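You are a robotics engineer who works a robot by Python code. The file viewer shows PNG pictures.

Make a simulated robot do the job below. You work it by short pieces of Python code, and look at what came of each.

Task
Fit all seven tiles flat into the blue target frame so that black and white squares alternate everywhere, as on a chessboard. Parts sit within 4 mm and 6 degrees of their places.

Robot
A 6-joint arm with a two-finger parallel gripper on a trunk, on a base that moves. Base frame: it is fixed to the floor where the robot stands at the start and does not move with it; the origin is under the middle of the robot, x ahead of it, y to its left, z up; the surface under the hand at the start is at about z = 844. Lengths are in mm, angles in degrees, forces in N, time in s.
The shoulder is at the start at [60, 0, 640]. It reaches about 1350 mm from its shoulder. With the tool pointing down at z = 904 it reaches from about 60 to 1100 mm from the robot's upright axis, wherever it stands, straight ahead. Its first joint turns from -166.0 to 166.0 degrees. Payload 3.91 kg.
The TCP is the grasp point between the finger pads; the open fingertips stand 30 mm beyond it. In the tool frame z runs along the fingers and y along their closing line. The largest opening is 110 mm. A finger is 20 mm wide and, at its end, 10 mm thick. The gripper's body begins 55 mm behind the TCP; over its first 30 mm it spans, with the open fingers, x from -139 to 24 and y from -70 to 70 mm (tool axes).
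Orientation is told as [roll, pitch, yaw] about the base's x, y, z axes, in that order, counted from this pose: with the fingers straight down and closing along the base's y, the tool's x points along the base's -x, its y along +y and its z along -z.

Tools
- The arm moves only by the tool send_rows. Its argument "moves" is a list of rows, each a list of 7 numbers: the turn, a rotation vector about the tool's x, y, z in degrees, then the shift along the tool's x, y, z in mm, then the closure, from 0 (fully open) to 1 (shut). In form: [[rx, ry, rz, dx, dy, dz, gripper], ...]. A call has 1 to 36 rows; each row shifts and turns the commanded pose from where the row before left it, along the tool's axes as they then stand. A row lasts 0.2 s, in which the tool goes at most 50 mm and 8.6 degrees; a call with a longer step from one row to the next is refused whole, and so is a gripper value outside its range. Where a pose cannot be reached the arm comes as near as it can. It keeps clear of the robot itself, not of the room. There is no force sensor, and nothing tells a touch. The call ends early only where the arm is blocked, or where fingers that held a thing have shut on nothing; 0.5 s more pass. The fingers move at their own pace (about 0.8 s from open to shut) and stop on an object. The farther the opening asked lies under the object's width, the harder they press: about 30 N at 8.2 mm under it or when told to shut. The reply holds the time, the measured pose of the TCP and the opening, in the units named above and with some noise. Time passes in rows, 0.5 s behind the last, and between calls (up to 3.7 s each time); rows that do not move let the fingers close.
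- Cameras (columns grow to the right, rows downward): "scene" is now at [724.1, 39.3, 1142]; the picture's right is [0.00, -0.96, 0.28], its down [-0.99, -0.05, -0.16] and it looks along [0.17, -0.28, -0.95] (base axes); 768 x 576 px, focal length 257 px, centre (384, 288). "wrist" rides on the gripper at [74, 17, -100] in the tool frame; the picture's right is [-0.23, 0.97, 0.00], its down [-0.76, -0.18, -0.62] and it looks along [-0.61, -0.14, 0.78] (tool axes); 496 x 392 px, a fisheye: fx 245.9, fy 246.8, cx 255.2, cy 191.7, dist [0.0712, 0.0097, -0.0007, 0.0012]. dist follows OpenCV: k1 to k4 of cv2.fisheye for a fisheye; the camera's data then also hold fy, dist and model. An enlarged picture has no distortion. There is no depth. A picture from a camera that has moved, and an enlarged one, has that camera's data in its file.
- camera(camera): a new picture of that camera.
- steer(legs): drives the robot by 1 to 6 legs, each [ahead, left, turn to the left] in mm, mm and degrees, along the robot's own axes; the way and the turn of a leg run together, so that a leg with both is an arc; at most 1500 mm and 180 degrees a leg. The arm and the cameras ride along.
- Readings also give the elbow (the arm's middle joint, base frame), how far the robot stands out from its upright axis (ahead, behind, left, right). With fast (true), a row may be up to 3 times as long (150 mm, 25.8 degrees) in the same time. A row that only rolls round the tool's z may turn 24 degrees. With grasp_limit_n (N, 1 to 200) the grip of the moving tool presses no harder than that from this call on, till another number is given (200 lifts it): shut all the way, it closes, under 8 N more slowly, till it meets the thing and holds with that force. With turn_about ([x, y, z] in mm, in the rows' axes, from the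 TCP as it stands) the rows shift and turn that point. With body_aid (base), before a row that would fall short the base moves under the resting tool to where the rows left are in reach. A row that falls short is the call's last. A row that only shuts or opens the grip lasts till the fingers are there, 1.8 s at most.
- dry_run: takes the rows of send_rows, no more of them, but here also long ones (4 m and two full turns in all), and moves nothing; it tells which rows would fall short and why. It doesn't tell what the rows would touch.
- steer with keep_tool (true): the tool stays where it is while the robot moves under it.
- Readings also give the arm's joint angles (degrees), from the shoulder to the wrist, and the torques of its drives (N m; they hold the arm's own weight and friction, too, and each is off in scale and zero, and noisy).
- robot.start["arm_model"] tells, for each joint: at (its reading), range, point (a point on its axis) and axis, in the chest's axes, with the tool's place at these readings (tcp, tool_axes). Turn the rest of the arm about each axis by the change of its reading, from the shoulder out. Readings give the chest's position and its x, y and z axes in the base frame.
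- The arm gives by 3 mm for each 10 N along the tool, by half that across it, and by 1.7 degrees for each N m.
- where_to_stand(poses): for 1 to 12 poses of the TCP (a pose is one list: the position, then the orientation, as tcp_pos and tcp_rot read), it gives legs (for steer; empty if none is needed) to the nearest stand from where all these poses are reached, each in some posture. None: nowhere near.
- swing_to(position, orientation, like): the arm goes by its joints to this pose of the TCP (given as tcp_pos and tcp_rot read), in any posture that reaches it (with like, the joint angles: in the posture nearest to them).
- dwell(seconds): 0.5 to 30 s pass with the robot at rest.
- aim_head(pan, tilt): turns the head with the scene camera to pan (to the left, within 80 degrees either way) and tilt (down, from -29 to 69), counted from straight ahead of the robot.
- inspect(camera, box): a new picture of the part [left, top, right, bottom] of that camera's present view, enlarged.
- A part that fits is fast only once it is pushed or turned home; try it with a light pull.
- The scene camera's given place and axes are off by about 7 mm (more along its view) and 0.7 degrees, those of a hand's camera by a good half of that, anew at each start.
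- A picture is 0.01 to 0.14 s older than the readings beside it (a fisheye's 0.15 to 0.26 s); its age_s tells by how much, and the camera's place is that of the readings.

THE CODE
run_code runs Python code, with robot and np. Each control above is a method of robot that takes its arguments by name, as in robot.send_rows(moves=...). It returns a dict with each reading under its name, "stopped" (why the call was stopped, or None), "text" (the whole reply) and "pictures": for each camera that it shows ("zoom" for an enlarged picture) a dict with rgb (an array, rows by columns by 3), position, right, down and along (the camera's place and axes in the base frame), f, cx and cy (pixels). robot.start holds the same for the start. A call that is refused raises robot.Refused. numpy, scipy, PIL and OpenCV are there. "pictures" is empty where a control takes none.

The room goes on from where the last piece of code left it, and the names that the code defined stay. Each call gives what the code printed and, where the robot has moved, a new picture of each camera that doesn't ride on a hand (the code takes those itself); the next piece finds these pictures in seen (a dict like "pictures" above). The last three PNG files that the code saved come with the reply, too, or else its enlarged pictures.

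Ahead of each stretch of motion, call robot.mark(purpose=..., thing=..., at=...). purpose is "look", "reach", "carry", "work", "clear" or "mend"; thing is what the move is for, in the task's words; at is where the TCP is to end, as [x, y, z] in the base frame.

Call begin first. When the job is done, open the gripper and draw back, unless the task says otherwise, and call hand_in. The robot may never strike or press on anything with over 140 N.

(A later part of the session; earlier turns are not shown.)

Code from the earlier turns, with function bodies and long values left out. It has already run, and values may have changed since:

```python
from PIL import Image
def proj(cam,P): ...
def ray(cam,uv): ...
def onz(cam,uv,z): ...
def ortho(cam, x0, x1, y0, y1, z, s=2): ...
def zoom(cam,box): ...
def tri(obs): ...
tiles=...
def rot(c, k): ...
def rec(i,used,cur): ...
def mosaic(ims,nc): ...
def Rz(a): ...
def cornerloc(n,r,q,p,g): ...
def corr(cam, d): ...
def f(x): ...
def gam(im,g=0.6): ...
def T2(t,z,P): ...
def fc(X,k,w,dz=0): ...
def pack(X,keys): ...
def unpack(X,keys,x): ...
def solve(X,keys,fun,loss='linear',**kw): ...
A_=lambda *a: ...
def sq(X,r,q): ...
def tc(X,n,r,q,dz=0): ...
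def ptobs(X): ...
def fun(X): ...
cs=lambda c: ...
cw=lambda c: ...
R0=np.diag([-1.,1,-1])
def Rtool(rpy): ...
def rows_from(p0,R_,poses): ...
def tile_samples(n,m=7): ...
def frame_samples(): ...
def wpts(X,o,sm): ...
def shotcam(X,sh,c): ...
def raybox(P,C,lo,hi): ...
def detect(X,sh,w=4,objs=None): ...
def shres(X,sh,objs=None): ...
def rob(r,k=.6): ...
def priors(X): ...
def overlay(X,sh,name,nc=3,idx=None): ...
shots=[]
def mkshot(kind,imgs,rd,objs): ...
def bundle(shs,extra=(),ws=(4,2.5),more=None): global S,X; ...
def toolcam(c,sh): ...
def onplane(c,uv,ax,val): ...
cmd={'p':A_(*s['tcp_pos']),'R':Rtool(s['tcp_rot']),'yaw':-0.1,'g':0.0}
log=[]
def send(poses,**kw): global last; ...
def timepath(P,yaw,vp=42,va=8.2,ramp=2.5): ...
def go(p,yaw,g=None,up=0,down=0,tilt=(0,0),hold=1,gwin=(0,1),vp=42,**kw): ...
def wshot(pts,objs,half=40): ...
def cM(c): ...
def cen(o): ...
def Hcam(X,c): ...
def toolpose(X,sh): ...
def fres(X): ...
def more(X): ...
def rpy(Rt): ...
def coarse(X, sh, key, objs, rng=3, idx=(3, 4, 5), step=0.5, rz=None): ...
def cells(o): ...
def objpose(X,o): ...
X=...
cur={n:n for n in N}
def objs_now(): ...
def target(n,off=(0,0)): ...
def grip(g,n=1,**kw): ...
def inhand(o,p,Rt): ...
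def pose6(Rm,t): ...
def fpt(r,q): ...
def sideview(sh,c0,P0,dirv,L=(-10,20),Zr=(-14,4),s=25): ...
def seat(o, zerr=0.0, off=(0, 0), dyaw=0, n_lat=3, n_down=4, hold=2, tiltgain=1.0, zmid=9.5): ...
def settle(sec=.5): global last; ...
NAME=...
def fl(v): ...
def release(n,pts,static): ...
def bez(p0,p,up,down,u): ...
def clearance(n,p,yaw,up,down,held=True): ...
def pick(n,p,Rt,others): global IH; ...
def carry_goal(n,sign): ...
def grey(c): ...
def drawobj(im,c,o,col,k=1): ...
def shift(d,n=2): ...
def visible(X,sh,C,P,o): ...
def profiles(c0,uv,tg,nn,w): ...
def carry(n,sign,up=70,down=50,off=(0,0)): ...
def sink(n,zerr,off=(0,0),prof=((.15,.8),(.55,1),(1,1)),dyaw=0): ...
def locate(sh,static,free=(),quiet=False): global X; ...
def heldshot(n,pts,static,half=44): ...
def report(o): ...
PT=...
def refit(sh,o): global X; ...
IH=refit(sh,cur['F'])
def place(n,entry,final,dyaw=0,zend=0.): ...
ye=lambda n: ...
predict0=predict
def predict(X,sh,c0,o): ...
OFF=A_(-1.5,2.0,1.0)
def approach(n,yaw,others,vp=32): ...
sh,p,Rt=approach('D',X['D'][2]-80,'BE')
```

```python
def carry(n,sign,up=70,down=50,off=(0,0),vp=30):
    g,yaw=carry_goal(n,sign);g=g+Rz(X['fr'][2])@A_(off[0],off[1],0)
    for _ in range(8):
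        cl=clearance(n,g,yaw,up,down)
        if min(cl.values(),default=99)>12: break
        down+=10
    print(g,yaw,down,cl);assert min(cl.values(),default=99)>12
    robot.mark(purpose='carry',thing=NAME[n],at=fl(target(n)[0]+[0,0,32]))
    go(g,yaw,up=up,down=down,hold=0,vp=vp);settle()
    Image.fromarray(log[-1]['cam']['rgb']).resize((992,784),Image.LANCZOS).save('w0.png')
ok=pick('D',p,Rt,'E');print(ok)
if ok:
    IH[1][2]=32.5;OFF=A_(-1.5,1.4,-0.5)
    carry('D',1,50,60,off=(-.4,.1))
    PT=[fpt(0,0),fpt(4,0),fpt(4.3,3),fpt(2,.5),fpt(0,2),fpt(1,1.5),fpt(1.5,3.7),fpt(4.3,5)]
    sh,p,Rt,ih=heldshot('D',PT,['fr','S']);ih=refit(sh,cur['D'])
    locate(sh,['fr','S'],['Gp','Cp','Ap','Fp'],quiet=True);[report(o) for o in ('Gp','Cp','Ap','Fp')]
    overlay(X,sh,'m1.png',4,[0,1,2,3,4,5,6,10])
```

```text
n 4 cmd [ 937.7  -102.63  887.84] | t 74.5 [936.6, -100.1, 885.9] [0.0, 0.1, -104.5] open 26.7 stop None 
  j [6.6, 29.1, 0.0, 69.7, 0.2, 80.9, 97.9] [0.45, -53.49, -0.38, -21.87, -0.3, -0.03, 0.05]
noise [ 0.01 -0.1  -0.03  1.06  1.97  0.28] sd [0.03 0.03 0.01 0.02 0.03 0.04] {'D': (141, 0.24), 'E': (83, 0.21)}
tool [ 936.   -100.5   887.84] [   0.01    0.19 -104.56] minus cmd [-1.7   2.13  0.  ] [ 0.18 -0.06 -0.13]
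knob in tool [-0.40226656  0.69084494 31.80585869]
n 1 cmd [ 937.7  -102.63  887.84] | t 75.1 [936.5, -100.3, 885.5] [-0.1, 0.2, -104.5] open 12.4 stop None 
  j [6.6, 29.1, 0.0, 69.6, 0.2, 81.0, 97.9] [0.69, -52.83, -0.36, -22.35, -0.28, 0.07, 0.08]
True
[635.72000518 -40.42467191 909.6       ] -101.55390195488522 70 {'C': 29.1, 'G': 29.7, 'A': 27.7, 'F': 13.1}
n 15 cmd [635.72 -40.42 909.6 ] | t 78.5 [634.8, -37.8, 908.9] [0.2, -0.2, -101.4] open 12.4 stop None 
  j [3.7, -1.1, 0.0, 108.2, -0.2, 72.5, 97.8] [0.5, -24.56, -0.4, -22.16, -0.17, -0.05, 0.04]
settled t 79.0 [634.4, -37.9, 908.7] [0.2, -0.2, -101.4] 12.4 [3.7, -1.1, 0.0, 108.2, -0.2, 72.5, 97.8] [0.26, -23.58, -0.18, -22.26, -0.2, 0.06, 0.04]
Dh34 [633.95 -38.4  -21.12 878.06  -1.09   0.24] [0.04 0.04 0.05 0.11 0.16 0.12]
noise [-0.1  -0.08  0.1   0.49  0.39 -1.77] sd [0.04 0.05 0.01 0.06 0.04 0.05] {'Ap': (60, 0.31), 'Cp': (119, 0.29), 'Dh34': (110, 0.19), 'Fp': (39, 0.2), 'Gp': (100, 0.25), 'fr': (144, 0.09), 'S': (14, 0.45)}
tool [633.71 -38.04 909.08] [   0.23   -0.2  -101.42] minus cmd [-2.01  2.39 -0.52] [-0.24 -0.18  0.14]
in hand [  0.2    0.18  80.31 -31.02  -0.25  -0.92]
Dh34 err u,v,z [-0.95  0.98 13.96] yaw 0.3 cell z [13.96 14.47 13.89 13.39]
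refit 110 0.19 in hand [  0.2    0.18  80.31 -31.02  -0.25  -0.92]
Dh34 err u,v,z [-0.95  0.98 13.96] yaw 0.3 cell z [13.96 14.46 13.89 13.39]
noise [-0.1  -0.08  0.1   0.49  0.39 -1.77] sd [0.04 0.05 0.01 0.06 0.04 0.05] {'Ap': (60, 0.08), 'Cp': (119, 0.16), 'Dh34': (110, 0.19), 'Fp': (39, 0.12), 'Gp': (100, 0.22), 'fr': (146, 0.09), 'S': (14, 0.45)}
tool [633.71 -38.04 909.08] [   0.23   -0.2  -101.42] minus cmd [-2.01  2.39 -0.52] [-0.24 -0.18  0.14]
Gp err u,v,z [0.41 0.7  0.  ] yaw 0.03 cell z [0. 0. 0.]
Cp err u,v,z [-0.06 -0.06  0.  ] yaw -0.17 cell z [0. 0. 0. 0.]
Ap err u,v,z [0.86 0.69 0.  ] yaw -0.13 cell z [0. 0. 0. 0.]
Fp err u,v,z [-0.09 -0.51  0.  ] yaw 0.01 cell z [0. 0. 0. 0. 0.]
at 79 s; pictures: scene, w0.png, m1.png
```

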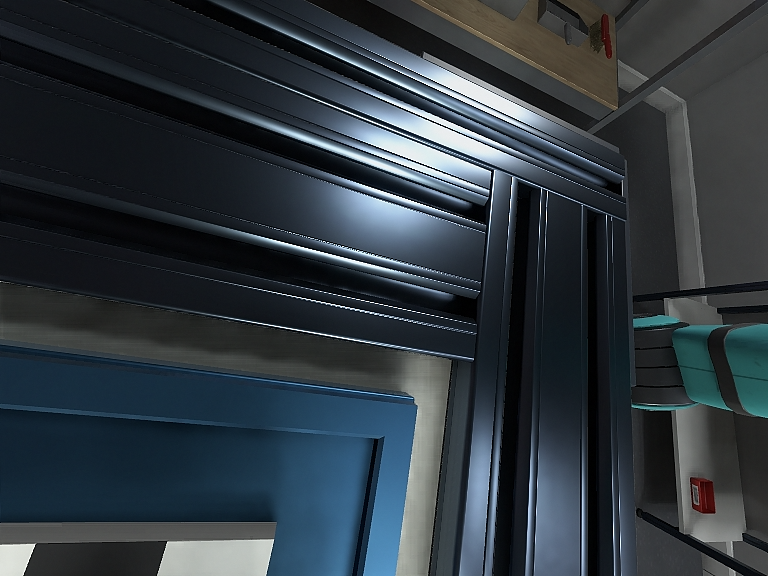

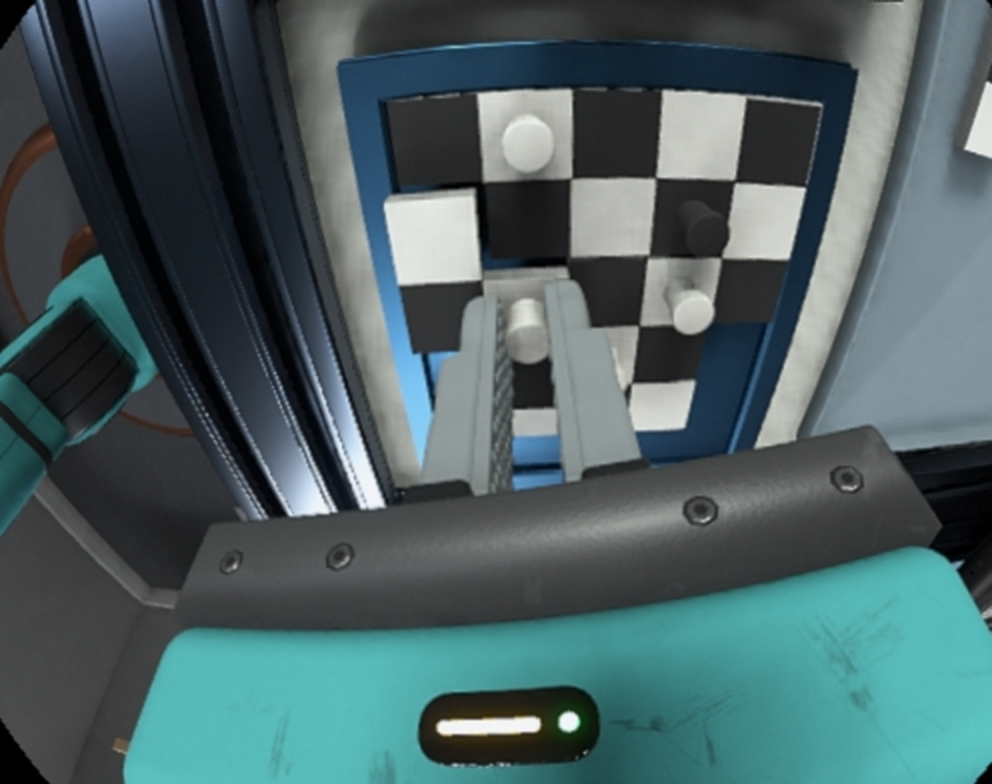

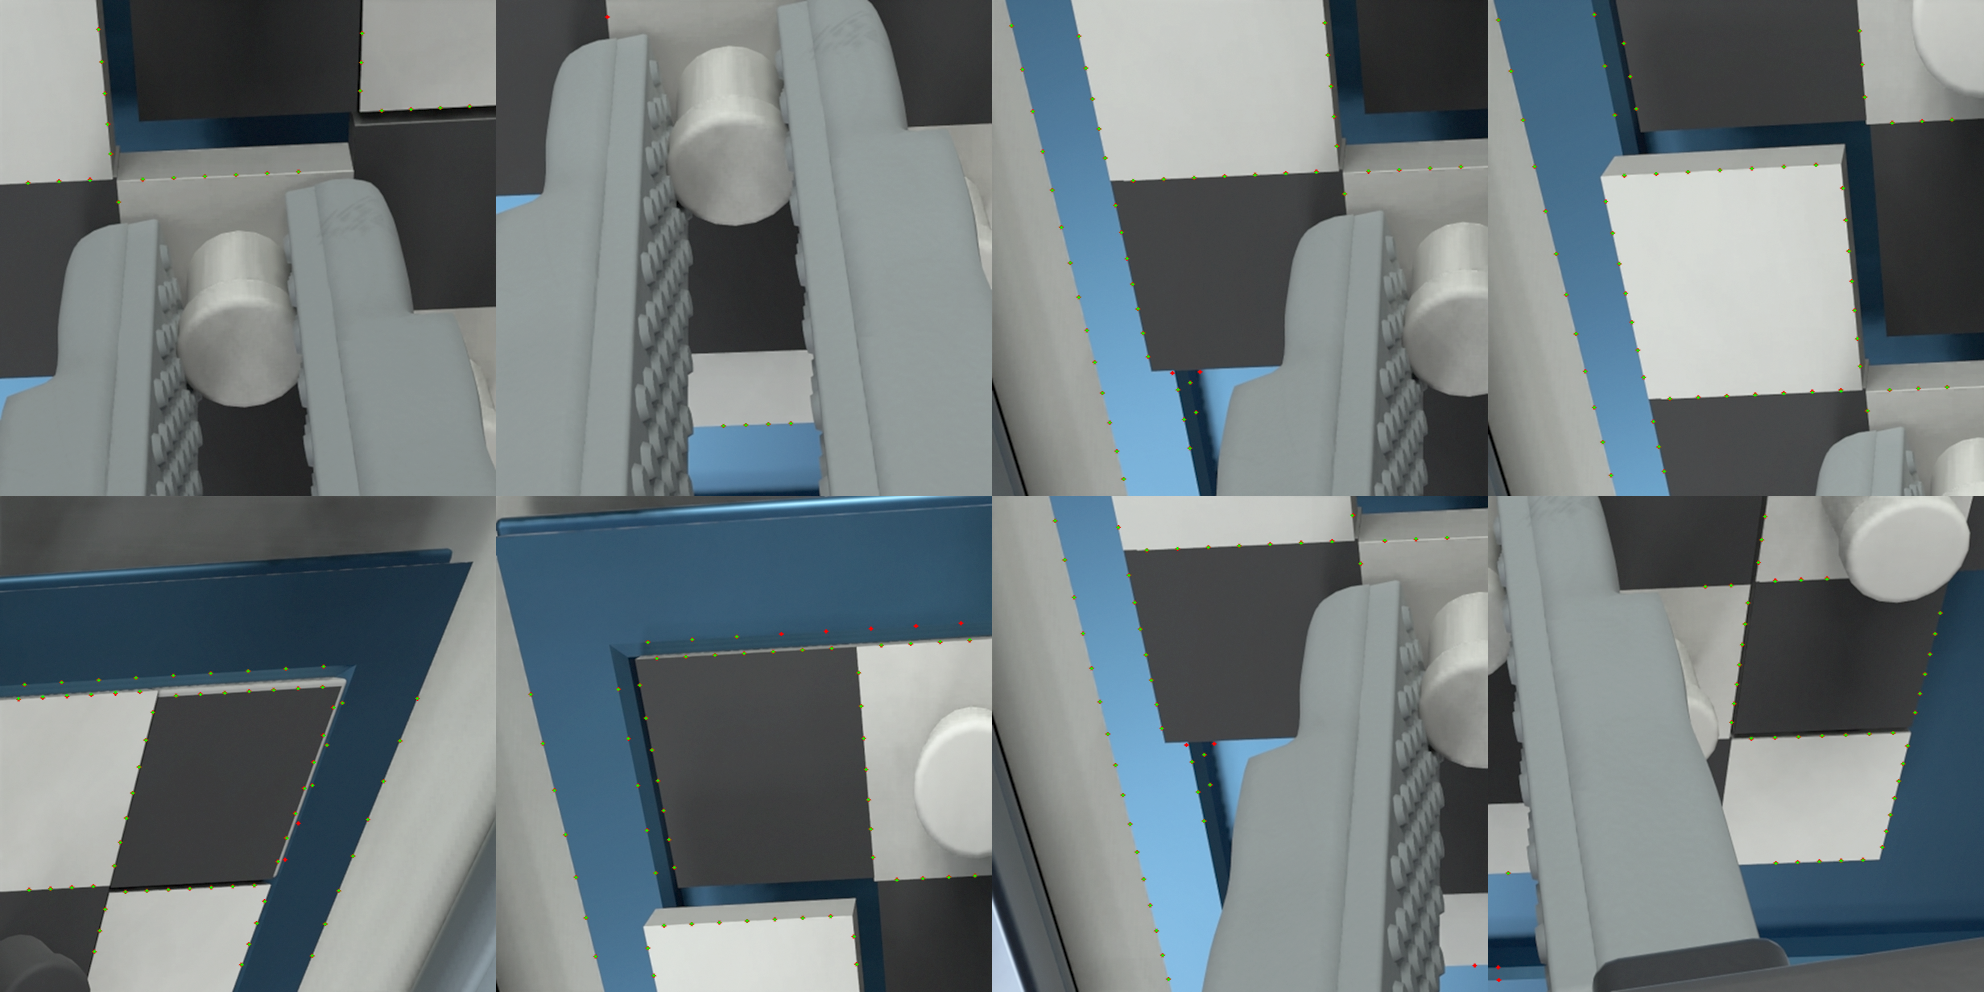

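```python
IH=ih
sink('D',6.0,(-.4,.1),((.05,1),(.35,1),(.7,1),(1,1)),dyaw=-.25)
sh,p,Rt,ih=heldshot('D',PT,['fr','S']);ih=refit(sh,cur['D'])
overlay(X,sh,'m1.png',4,[0,1,2,3])
```

```text
n 4 cmd [635.91 -41.45 901.64] | t 80.5 [634.4, -39.7, 902.6] [0.2, -0.2, -101.4] open 12.4 stop None 
  j [3.9, -0.9, 0.0, 108.8, -0.2, 71.7, 97.6] [0.56, -24.89, -0.23, -22.43, -0.21, 0.09, 0.06]
settled t 81.0 [634.7, -39.2, 902.4] [0.2, -0.2, -101.4] 12.4 [3.9, -0.9, 0.0, 108.8, -0.2, 71.7, 97.6] [0.19, -23.68, -0.37, -22.15, -0.19, 0.07, 0.06]
Dh35 [634.33 -40.26 -21.09 871.44  -1.1    0.25] [0.04 0.04 0.05 0.11 0.16 0.11]
noise [-0.03 -0.03 -0.01  0.75  0.4  -0.48] sd [0.03 0.04 0.01 0.06 0.03 0.04] {'Ap': (58, 0.2), 'Cp': (106, 0.26), 'Dh35': (109, 0.16), 'Fp': (34, 0.25), 'Gp': (87, 0.32), 'fr': (135, 0.09), 'S': (14, 0.43)}
tool [634.1  -39.98 902.37] [   0.16   -0.13 -101.44] minus cmd [-1.82  1.47  0.73] [-0.16 -0.13  0.37]
in hand [  0.16   0.2   80.35 -30.93  -0.19  -0.99]
Dh35 err u,v,z [ 0.08 -0.62  7.34] yaw 0.33 cell z [7.34 7.85 7.27 6.76]
refit 110 0.17 in hand [  0.16   0.19  80.34 -30.94  -0.18  -0.96]
Dh35 err u,v,z [ 0.08 -0.62  7.33] yaw 0.32 cell z [7.33 7.82 7.26 6.77]
at 81 s; pictures: scene, m1.png
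```

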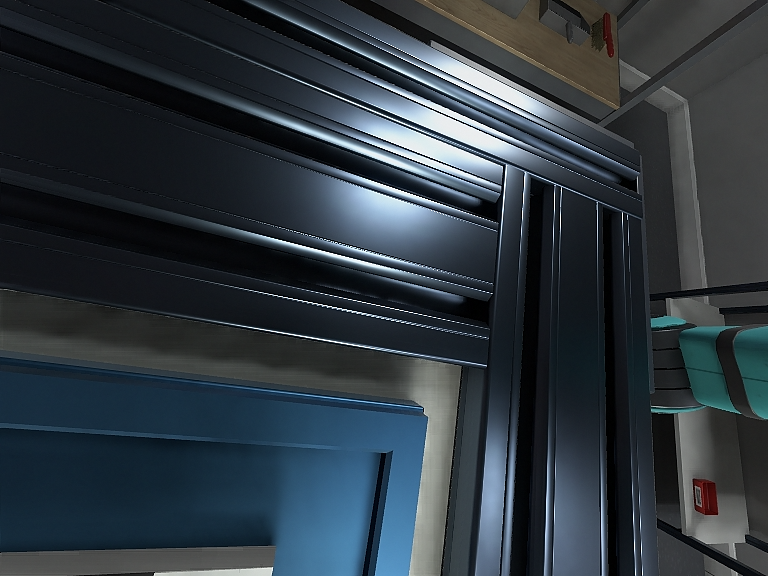

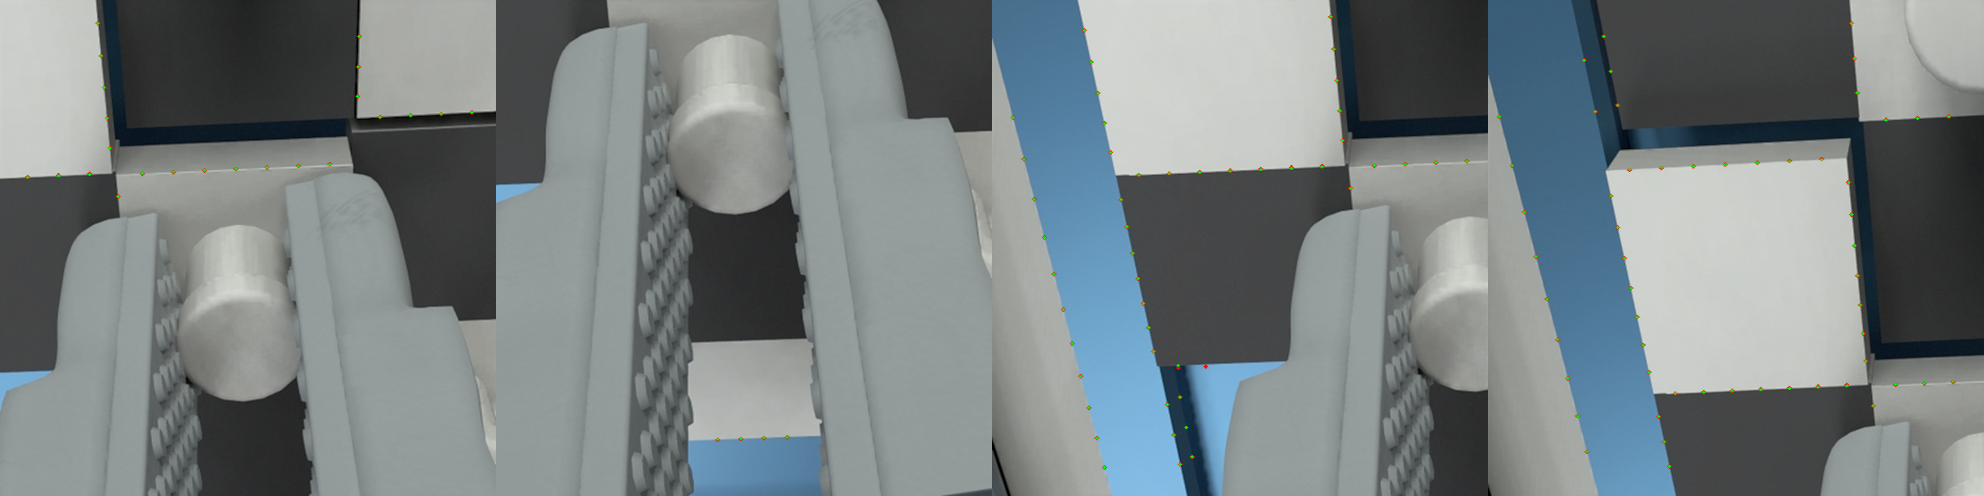

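```python
def place(n,entry,final,dyaw=0,zend=0.):
    o=cur[n];t=objpose(X,o)[1];z0=t[2]-X['zp'][0];poses=[];entry=A_(*entry);final=A_(*final)
    for z,a in [(z0-.4,0)]+[q for q in ((8.5,0),(6,0),(4,.2),(2,.7),(.7+zend,1),(zend,1)) if q[0]<z0-1]:
        poses.append((cmd['p']+target(n,entry+(final-entry)*a)[0]+[0,0,z]-t,Rz(dyaw)@cmd['R'],cmd['g']))
    send(poses);cmd['yaw']+=dyaw;settle()
IH=ih
place('D',(-.1,0.0),(0.1,.3),-.3,zend=.1)
sh,p,Rt,ih=heldshot('D',PT,['fr','S']);ih=refit(sh,cur['D'])
overlay(X,sh,'m1.png',4,[0,1,2,3])
```

```text
n 6 cmd [636.27 -40.6  894.4 ] | t 82.4 [634.6, -39.4, 894.7] [0.1, -0.2, -101.9] open 12.4 stop None 
  j [3.8, -0.6, 0.0, 109.3, -0.1, 71.1, 98.1] [0.51, -23.12, -0.19, -21.22, -0.16, -0.06, 0.04]
settled t 82.9 [634.7, -39.5, 894.6] [0.1, -0.2, -101.9] 12.4 [3.8, -0.6, 0.0, 109.2, -0.1, 71.2, 98.1] [0.18, -22.73, -0.3, -21.33, -0.24, -0.06, 0.08]
Dh36 [634.95 -39.23 -21.7  864.16  -0.45   0.2 ] [0.04 0.03 0.04 0.1  0.15 0.11]
noise [ 0.06 -0.    0.02  0.68  2.33 -0.39] sd [0.03 0.05 0.01 0.06 0.03 0.05] {'Ap': (58, 0.28), 'Cp': (106, 0.44), 'Dh36': (103, 0.12), 'Fp': (39, 0.6), 'Gp': (88, 0.63), 'fr': (145, 0.1), 'S': (14, 0.56)}
tool [634.92 -39.01 895.18] [  -0.04   -0.11 -101.92] minus cmd [-1.35  1.59  0.78] [-0.1   0.06  0.19]
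in hand [  0.15   0.1   80.22 -31.02  -0.06  -0.37]
Dh36 err u,v,z [0.28 0.57 0.06] yaw -0.28 cell z [ 0.06  0.29  0.07 -0.16]
refit 103 0.12 in hand [  0.15   0.1   80.22 -31.01  -0.06  -0.37]
Dh36 err u,v,z [0.28 0.57 0.06] yaw -0.28 cell z [ 0.06  0.29  0.07 -0.15]
at 83 s; pictures: scene, m1.png
```

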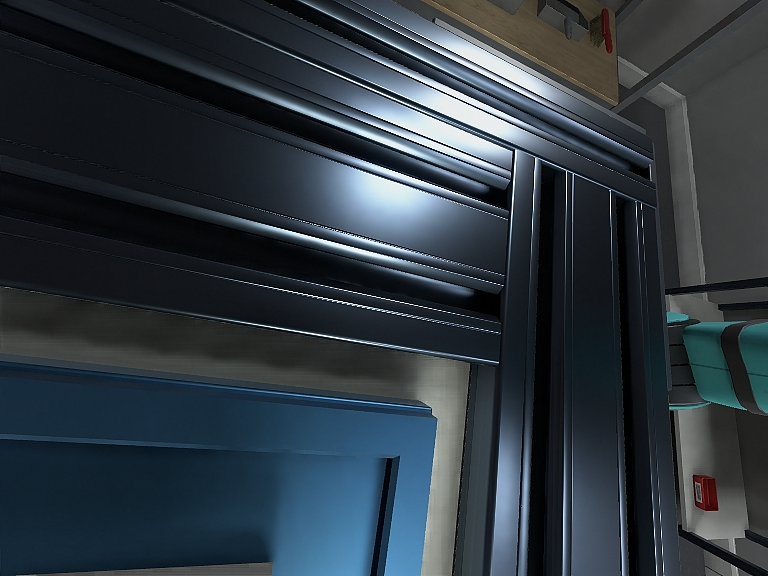

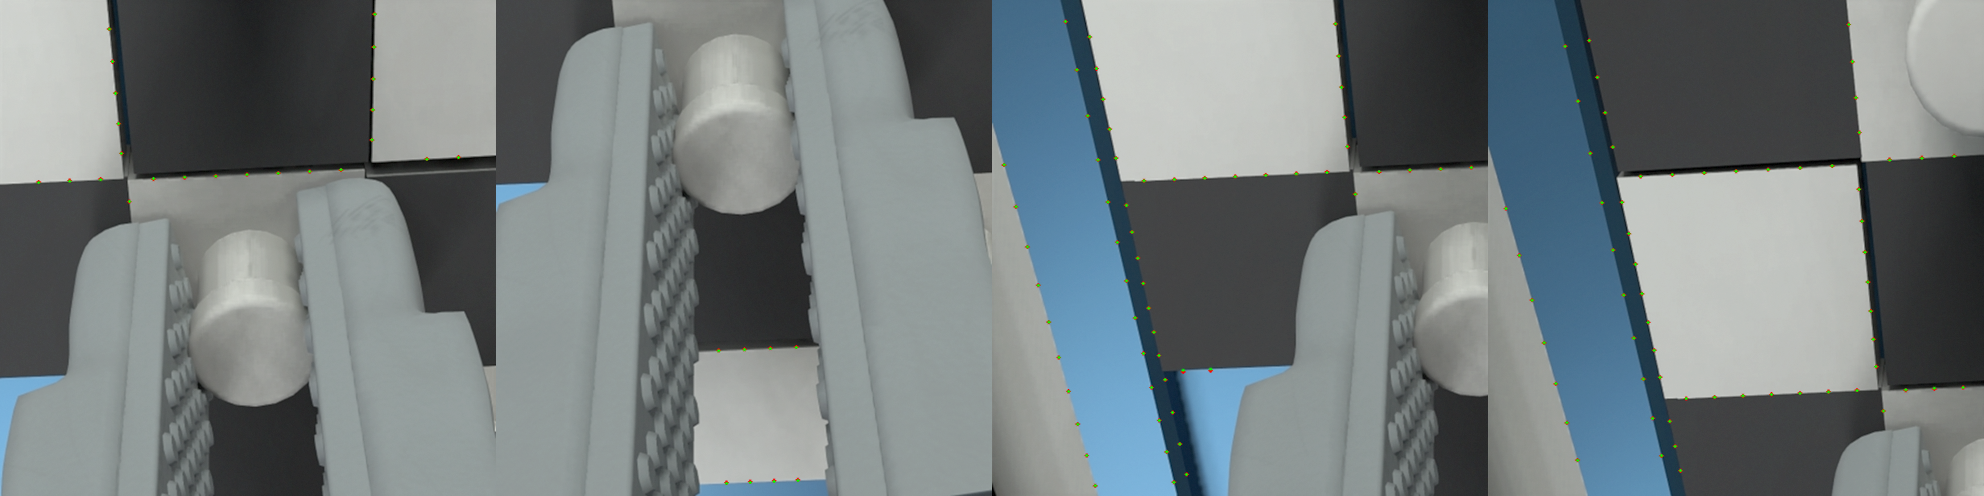

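```python
sh=release('D',PT,['fr','S'])
OFF=A_(-1.5,2.0,0.6)
print(clearance('B',objpose(X,'B')[1]+[0,0,54]-OFF,X['B'][2]-90,60,25,held=False))
sh,p,Rt=approach('B',X['B'][2]-90,'E')
```

```text
n 1 cmd [636.27 -40.6  894.4 ] | t 83.5 [634.7, -39.4, 894.4] [0.0, -0.2, -101.9] open 25.5 stop None 
  j [3.8, -0.6, 0.0, 109.2, -0.1, 71.2, 98.1] [0.38, -24.31, -0.19, -21.47, -0.27, -0.03, 0.11]
settled t 84.0 [634.6, -39.4, 894.4] [0.0, -0.2, -101.9] 25.5 [3.8, -0.6, 0.0, 109.2, -0.1, 71.2, 98.1] [0.59, -24.01, -0.45, -21.64, -0.23, 0.04, 0.08]
Ap [654.54   9.05 158.43] [0.01 0.01 0.03]
Cp [682.77 -58.69 158.41] [0.01 0.02 0.02]
Dp [634.97 -39.15 -21.81] [0.01 0.01 0.03]
Fp [ 648.93  -73.75 -111.4 ] [0.01 0.02 0.03]
Gp [ 692.99  -33.95 -111.4 ] [0.01 0.01 0.03]
noise [-0.06  0.05  0.12  0.24  0.84  0.78] sd [0.04 0.05 0.01 0.06 0.03 0.05] {'Ap': (52, 0.18), 'Cp': (100, 0.21), 'Dp': (112, 0.21), 'Fp': (100, 0.19), 'Gp': (78, 0.26), 'fr': (118, 0.12), 'S': (14, 0.52)}
tool [634.79 -38.88 894.92] [  -0.06   -0.14 -101.92] minus cmd [-1.48  1.71  0.51] [-0.12  0.09  0.18]
Ap err u,v,z [0.89 0.73 0.  ] yaw -0.15 cell z [0. 0. 0. 0.]
Cp err u,v,z [-0.03 -0.08  0.  ] yaw -0.17 cell z [0. 0. 0. 0.]
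Dp err u,v,z [0.27 0.65 0.  ] yaw -0.39 cell z [0. 0. 0. 0.]
Fp err u,v,z [-0.06 -0.49  0.  ] yaw 0.03 cell z [0. 0. 0. 0. 0.]
Gp err u,v,z [0.45 0.71 0.  ] yaw 0.02 cell z [0. 0. 0.]
{'D': 6.1, 'C': 17.7, 'G': 18.5, 'E': 33.6, 'B': 17.2}
n 15 cmd [994.05  12.01 909.44] | t 87.6 [991.9, 14.2, 908.8] [0.0, 0.2, -109.2] open 25.5 stop None 
  j [-0.8, 34.9, 0.0, 57.7, 0.2, 87.0, 110.0] [0.65, -58.7, -0.36, -22.4, -0.15, 0.11, 0.0]
settled t 88.1 [991.8, 13.9, 908.4] [0.1, 0.2, -109.2] 25.5 [-0.8, 34.9, 0.0, 57.8, 0.2, 86.9, 110.0] [0.0, -58.33, -0.23, -21.89, -0.2, 0.01, 0.03]
noise [ 0.13 -0.06  0.09  1.07  1.07 -1.25] sd [0.03 0.02 0.01 0.02 0.03 0.06] {'B': (211, 0.22), 'E': (66, 0.15)}
tool [991.63  13.92 909.65] [  -0.03    0.26 -109.2 ] minus cmd [-2.42  1.91  0.21] [ 0.25 -0.06  0.22]
knob in tool [ 0.1480006   0.86216913 53.61083325]
at 88 s; pictures: scene, m1.png, w0.png
```

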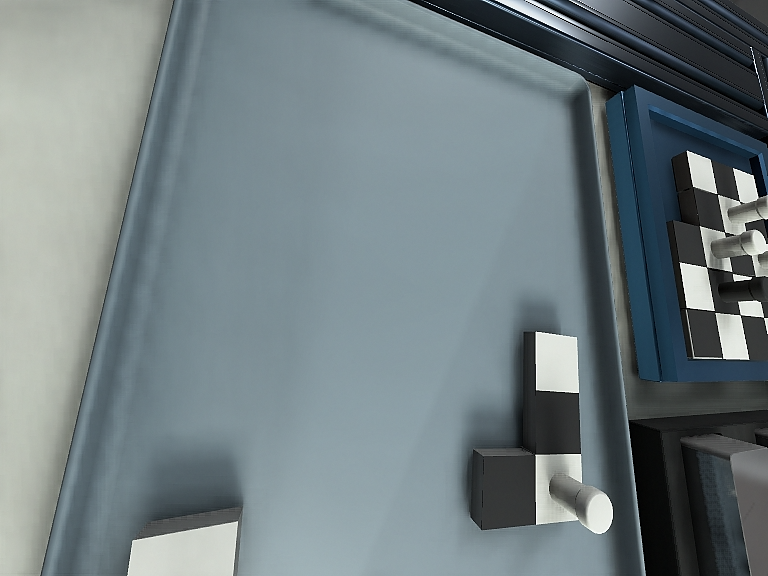

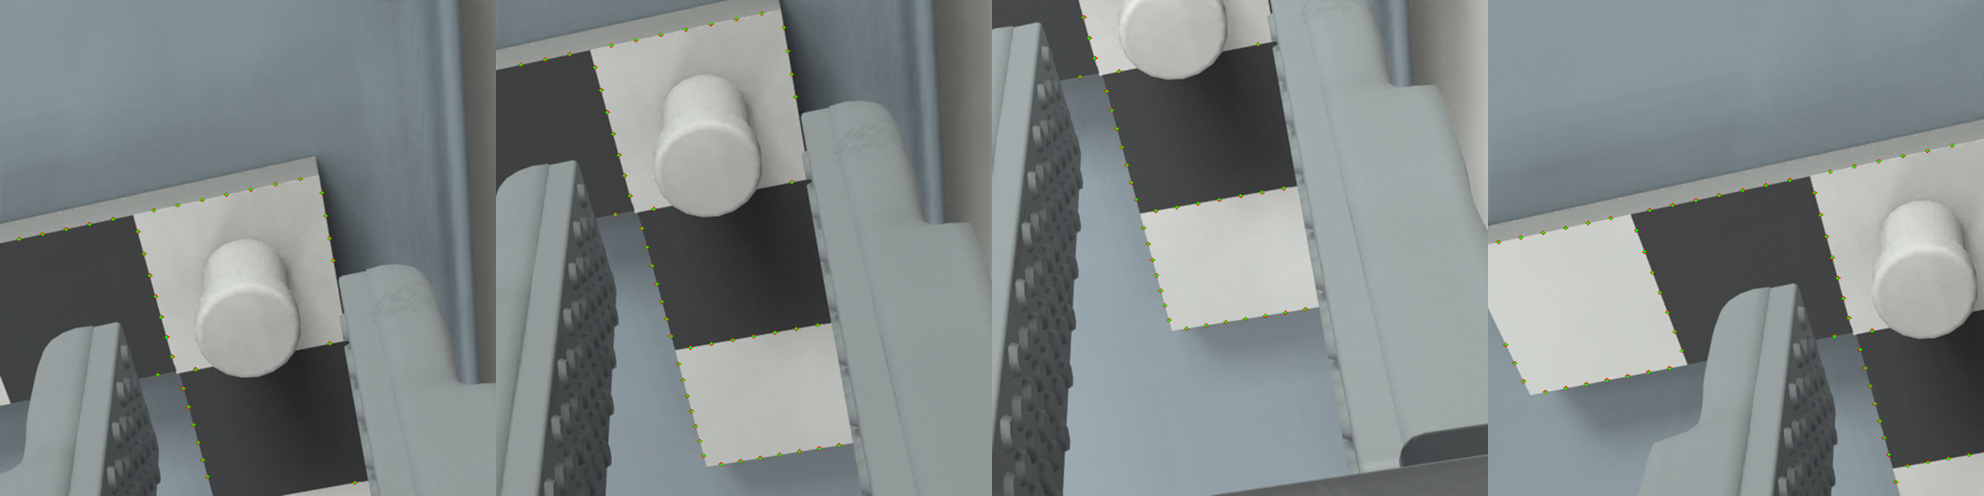

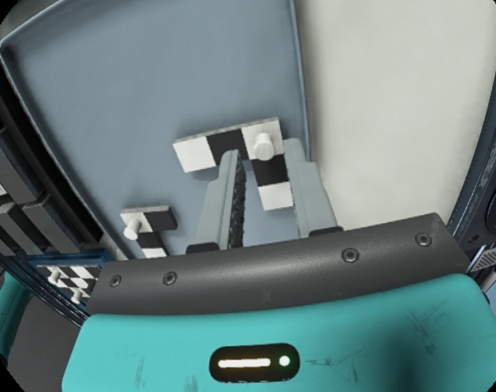

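```python
ok=pick('B',p,Rt,'E');print(ok)
if ok:
    IH[1][2]=32.2;OFF=A_(-1.0,1.4,0.3)
    carry('B',1,70,60,off=(-.5,-1.0),vp=36)
    PT=[fpt(0,5),fpt(4.3,5.3),fpt(4.3,2),fpt(0,2.5),fpt(1.5,3.7),fpt(2,2.5),fpt(1,5.3)]
    sh,p,Rt,ih=heldshot('B',PT,['fr','Cp']);ih=refit(sh,cur['B'])
    locate(sh,['fr','Cp'],['Fp'],quiet=True);report('Fp')
    overlay(X,sh,'m1.png',4,[0,1,2,3,4,5,8,9])
```

```text
n 4 cmd [994.97  12.1  888.03] | t 89.3 [995.2, 13.8, 887.9] [0.1, 0.2, -109.2] open 25.5 stop None 
  j [-0.8, 35.0, 0.0, 59.7, 0.2, 84.8, 109.9] [0.09, -58.75, -0.21, -21.86, -0.26, -0.01, 0.08]
noise [ 0.04 -0.09 -0.05  0.32  1.89  0.76] sd [0.03 0.02 0.02 0.02 0.03 0.05] {'B': (196, 0.21), 'E': (45, 0.33)}
tool [993.62  13.24 889.18] [  -0.04    0.35 -109.2 ] minus cmd [-1.35  1.14  1.15] [ 0.34 -0.08  0.22]
knob in tool [ 0.17459331 -1.24236581 33.14415921]
n 1 cmd [994.97  12.1  888.03] | t 89.8 [994.9, 13.3, 887.6] [0.0, 0.2, -109.2] open 12.4 stop None 
  j [-0.8, 35.0, 0.0, 59.7, 0.2, 84.8, 109.9] [0.66, -58.1, -0.26, -22.17, -0.27, 0.15, 0.07]
True
[ 582.08061554 -104.6847476   908.5       ] 68.80063438839616 60 {'C': 26.9, 'F': 22.0, 'G': 29.5, 'D': 15.1}
n 26 cmd [ 582.08 -104.68  908.5 ] | t 95.4 [580.6, -103.9, 909.8] [0.1, 0.0, 68.6] open 12.4 stop None 
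  j [11.2, -5.2, 0.0, 112.5, 0.0, 72.6, -80.0] [0.79, -18.96, -0.07, -22.71, 0.16, -0.1, 0.04]
settled t 95.9 [581.1, -104.1, 909.8] [0.2, 0.1, 68.6] 12.4 [11.3, -5.2, 0.0, 112.5, 0.1, 72.6, -79.9] [0.1, -19.99, -0.49, -22.4, 0.07, -0.03, 0.08]
Bh40 [ 580.94 -103.24  157.94  876.13    0.35   -0.07] [0.04 0.03 0.03 0.07 0.04 0.05]
noise [-0.01  0.07  0.02  0.88  0.35 -0.32] sd [0.02 0.04 0.02 0.04 0.05 0.09] {'Bh40': (177, 0.09), 'Cp': (89, 0.25), 'Dp': (16, 0.1), 'Fp': (154, 0.21), 'fr': (172, 0.09)}
tool [ 580.93 -103.27  908.52] [-0.02 -0.02 68.62] minus cmd [-1.15  1.42  0.02] [ 0.01 -0.02 -0.18]
in hand [  0.02   0.01  89.32 -32.39   0.08  -0.34]
Bh40 err u,v,z [-0.65 -0.83 12.03] yaw -0.64 cell z [12.03 12.19 12.35 12.   11.96]
refit 177 0.09 in hand [  0.02   0.01  89.32 -32.39   0.08  -0.34]
Bh40 err u,v,z [-0.65 -0.84 12.03] yaw -0.64 cell z [12.03 12.19 12.35 12.   11.96]
noise [-0.01  0.07  0.02  0.9   0.34 -0.33] sd [0.02 0.04 0.02 0.03 0.05 0.09] {'Bh40': (177, 0.11), 'Cp': (89, 0.25), 'Dp': (16, 0.11), 'Fp': (154, 0.09), 'fr': (172, 0.09)}
tool [ 580.95 -103.27  908.51] [-0.01 -0.02 68.62] minus cmd [-1.13  1.41  0.01] [ 0.02 -0.02 -0.18]
Fp err u,v,z [-0.11 -0.49  0.  ] yaw 0.08 cell z [0. 0. 0. 0. 0.]
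at 96 s; pictures: scene, w0.png, m1.png
```

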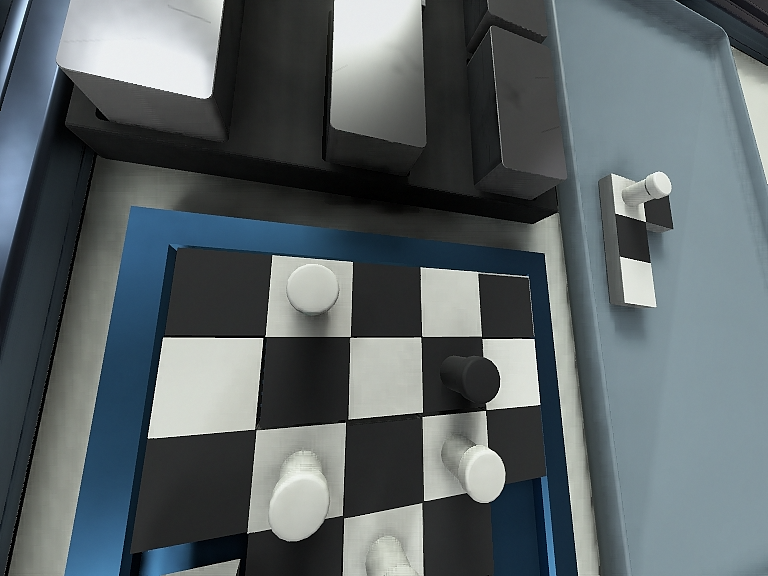

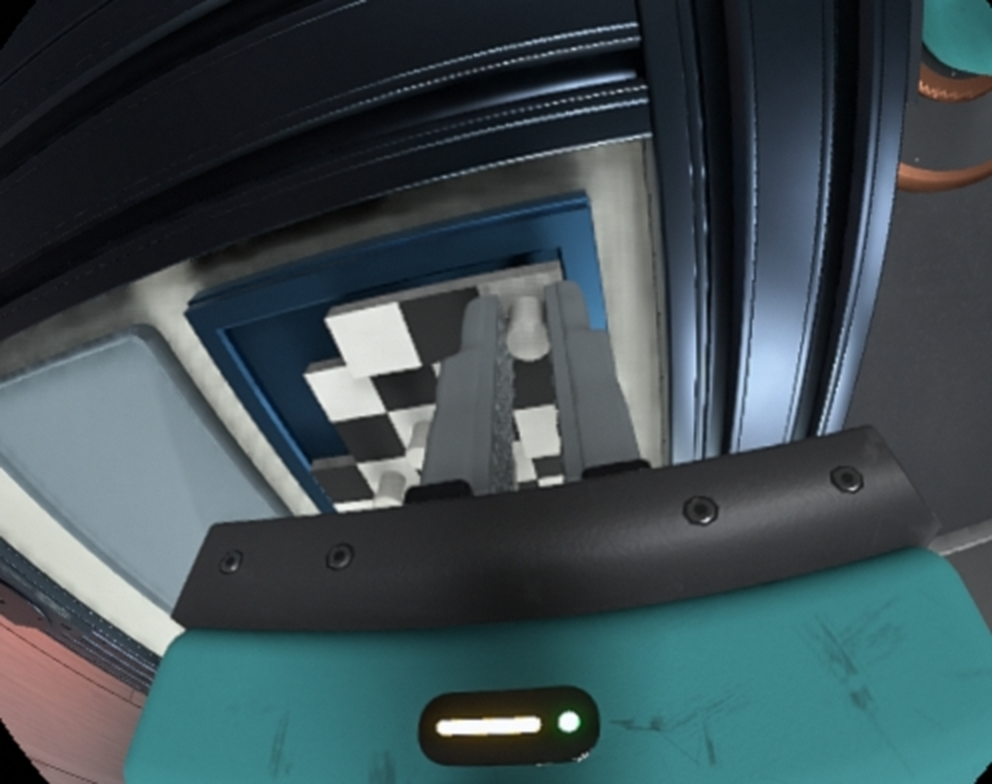

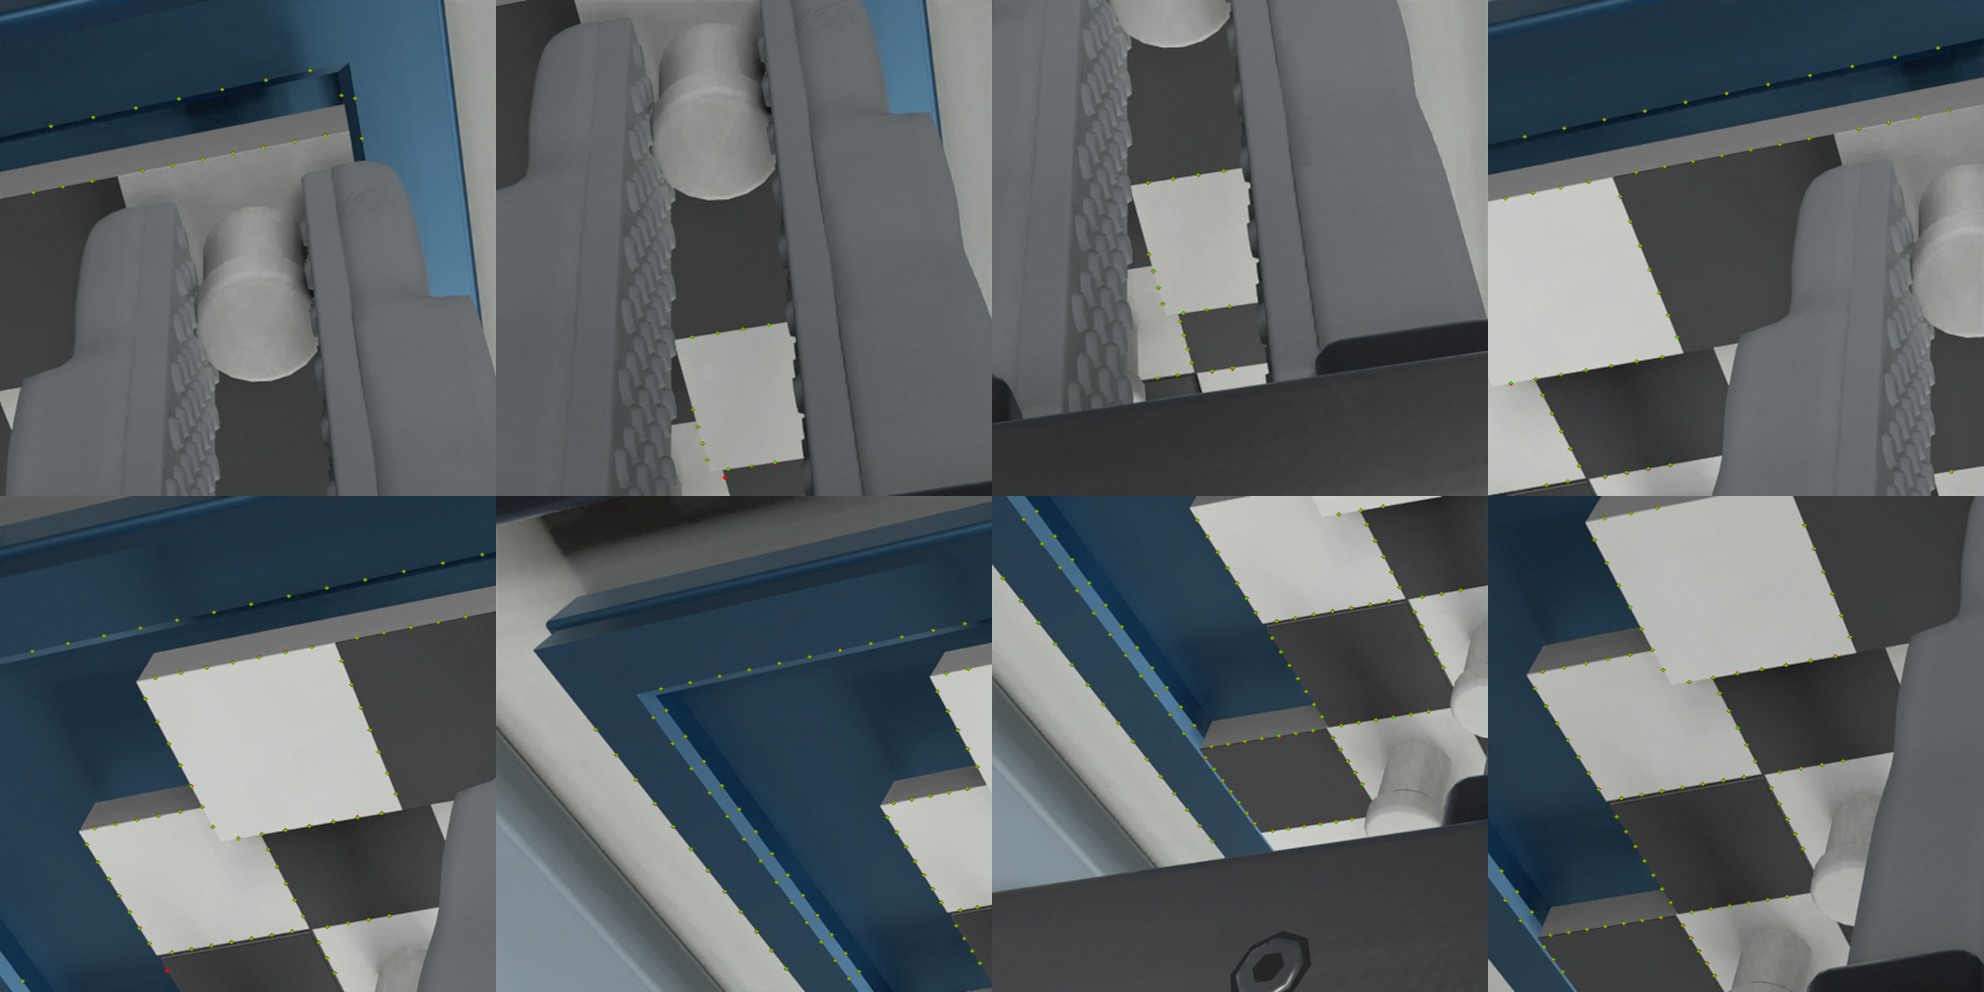

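```python
IH=ih
sink('B',5.6,(-.55,-.84),((.1,.7),(.4,1),(.75,1),(1,1)),dyaw=.62)
sh,p,Rt,ih=heldshot('B',PT,['fr','Cp']);ih=refit(sh,cur['B'])
overlay(X,sh,'m1.png',4,[0,2,3,4])
```

```text
n 4 cmd [ 582.17 -104.73  902.07] | t 97.1 [581.3, -103.7, 901.7] [0.2, 0.1, 69.0] open 12.4 stop None 
  j [11.3, -4.9, 0.0, 113.0, 0.0, 71.9, -80.4] [0.15, -20.6, 0.01, -21.91, 0.06, -0.12, 0.08]
settled t 97.6 [581.1, -103.6, 901.8] [0.2, 0.1, 69.0] 12.4 [11.2, -4.9, 0.0, 113.0, 0.1, 72.0, -80.4] [0.14, -19.86, -0.28, -22.32, 0.05, 0.0, 0.05]
Bh41 [ 581.5  -103.26  158.45  869.3     0.35   -0.06] [0.04 0.03 0.03 0.07 0.04 0.05]
noise [-0.05 -0.06  0.13  0.21 -0.53 -0.42] sd [0.07 0.06 0.06 0.18 0.24 0.27] {'Bh41': (159, 0.1), 'Cp': (76, 0.24), 'Dp': (10, 0.52), 'Fp': (147, 0.2), 'fr': (97, 0.09)}
tool [ 581.5  -103.32  901.61] [-0.03 -0.06 69.15] minus cmd [-0.67  1.41 -0.46] [ 0.04 -0.05 -0.27]
in hand [  0.02   0.04  89.3  -32.32   0.1   -0.29]
Bh41 err u,v,z [-0.12 -0.65  5.2 ] yaw -0.13 cell z [5.2  5.35 5.51 5.16 5.13]
refit 159 0.1 in hand [  0.02   0.04  89.3  -32.31   0.1   -0.29]
Bh41 err u,v,z [-0.12 -0.65  5.2 ] yaw -0.13 cell z [5.2  5.35 5.51 5.17 5.13]
at 98 s; pictures: scene, m1.png
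```

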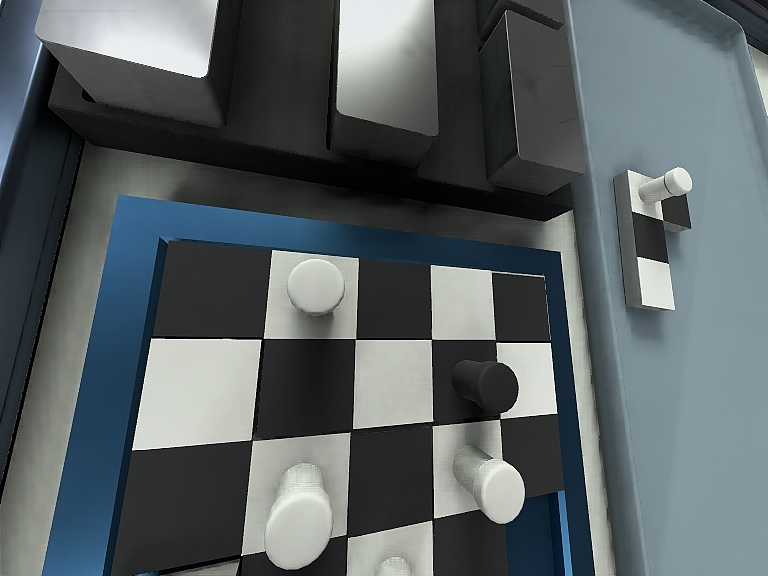

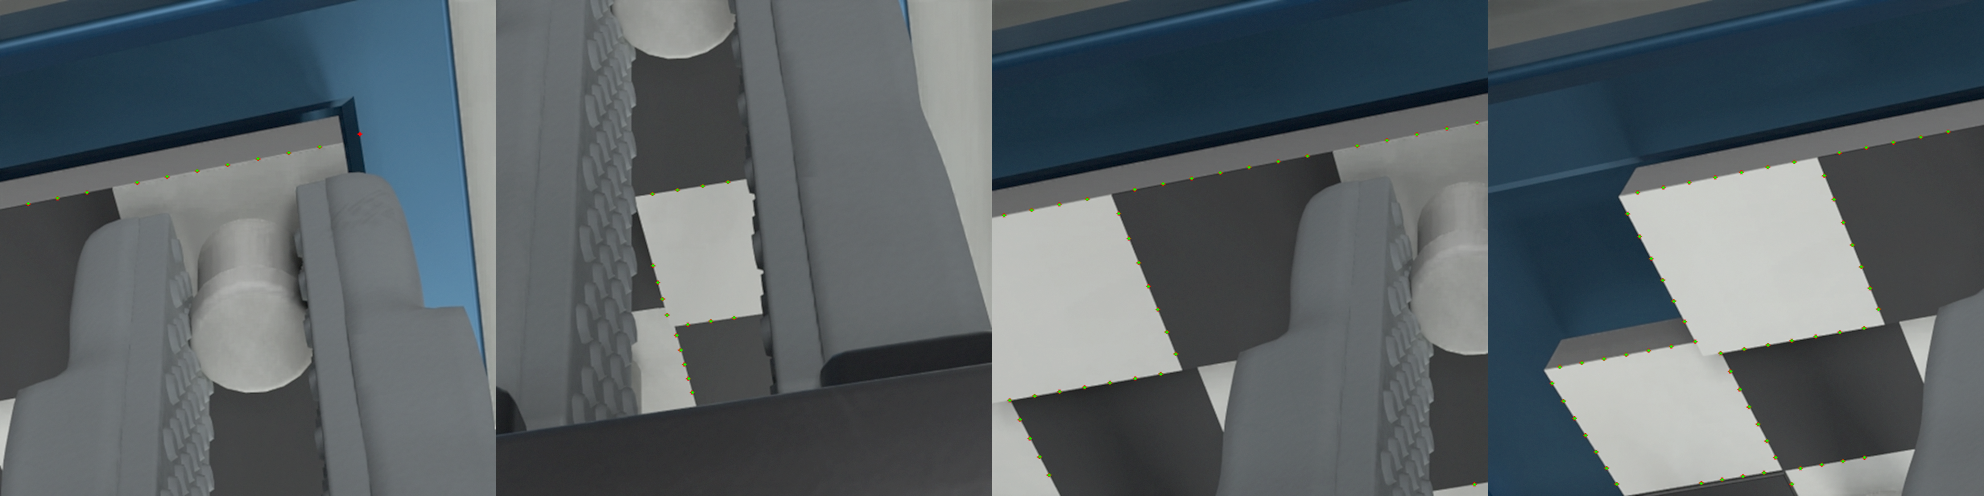

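```python
IH=ih
place('B',(-.25,-.15),(-.3,.3),0.1,zend=.1)
sh,p,Rt,ih=heldshot('B',PT,['fr','Cp']);ih=refit(sh,cur['B'])
overlay(X,sh,'m1.png',4,[0,2,3,4])
```

```text
n 5 cmd [ 582.35 -103.78  896.97] | t 98.8 [582.2, -102.7, 896.4] [-0.3, 0.0, 69.6] open 12.4 stop None 
  j [11.2, -5.0, 0.0, 113.6, 0.0, 71.0, -80.8] [0.04, -19.62, -0.09, -21.87, 0.05, -0.09, 0.1]
settled t 99.3 [582.2, -102.7, 896.4] [-0.3, 0.0, 69.6] 12.4 [11.2, -5.0, 0.0, 113.6, -0.1, 71.0, -80.8] [0.29, -19.48, -0.04, -21.96, 0.09, -0.07, 0.08]
Bh42 [ 581.41 -103.29  159.01  863.86    0.24   -0.4 ] [0.04 0.03 0.03 0.07 0.04 0.06]
noise [-0.01 -0.06  0.14  0.77  0.31  0.34] sd [0.07 0.06 0.06 0.2  0.24 0.27] {'Bh42': (150, 0.09), 'Cp': (77, 0.27), 'Dp': (8, 0.73), 'Fp': (164, 0.25), 'fr': (98, 0.08)}
tool [ 581.19 -103.29  896.2 ] [-0.4  -0.11 69.72] minus cmd [-1.16  0.48 -0.78] [-0.04 -0.41  0.19]
in hand [  0.02   0.02  89.29 -32.34   0.1   -0.25]
Bh42 err u,v,z [-0.19 -0.71 -0.24] yaw 0.43 cell z [-0.24 -0.08  0.09 -0.11  0.02]
refit 150 0.09 in hand [  0.02   0.02  89.29 -32.34   0.1   -0.25]
Bh42 err u,v,z [-0.19 -0.71 -0.24] yaw 0.43 cell z [-0.24 -0.08  0.09 -0.11  0.02]
at 99 s; pictures: scene, m1.png
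```

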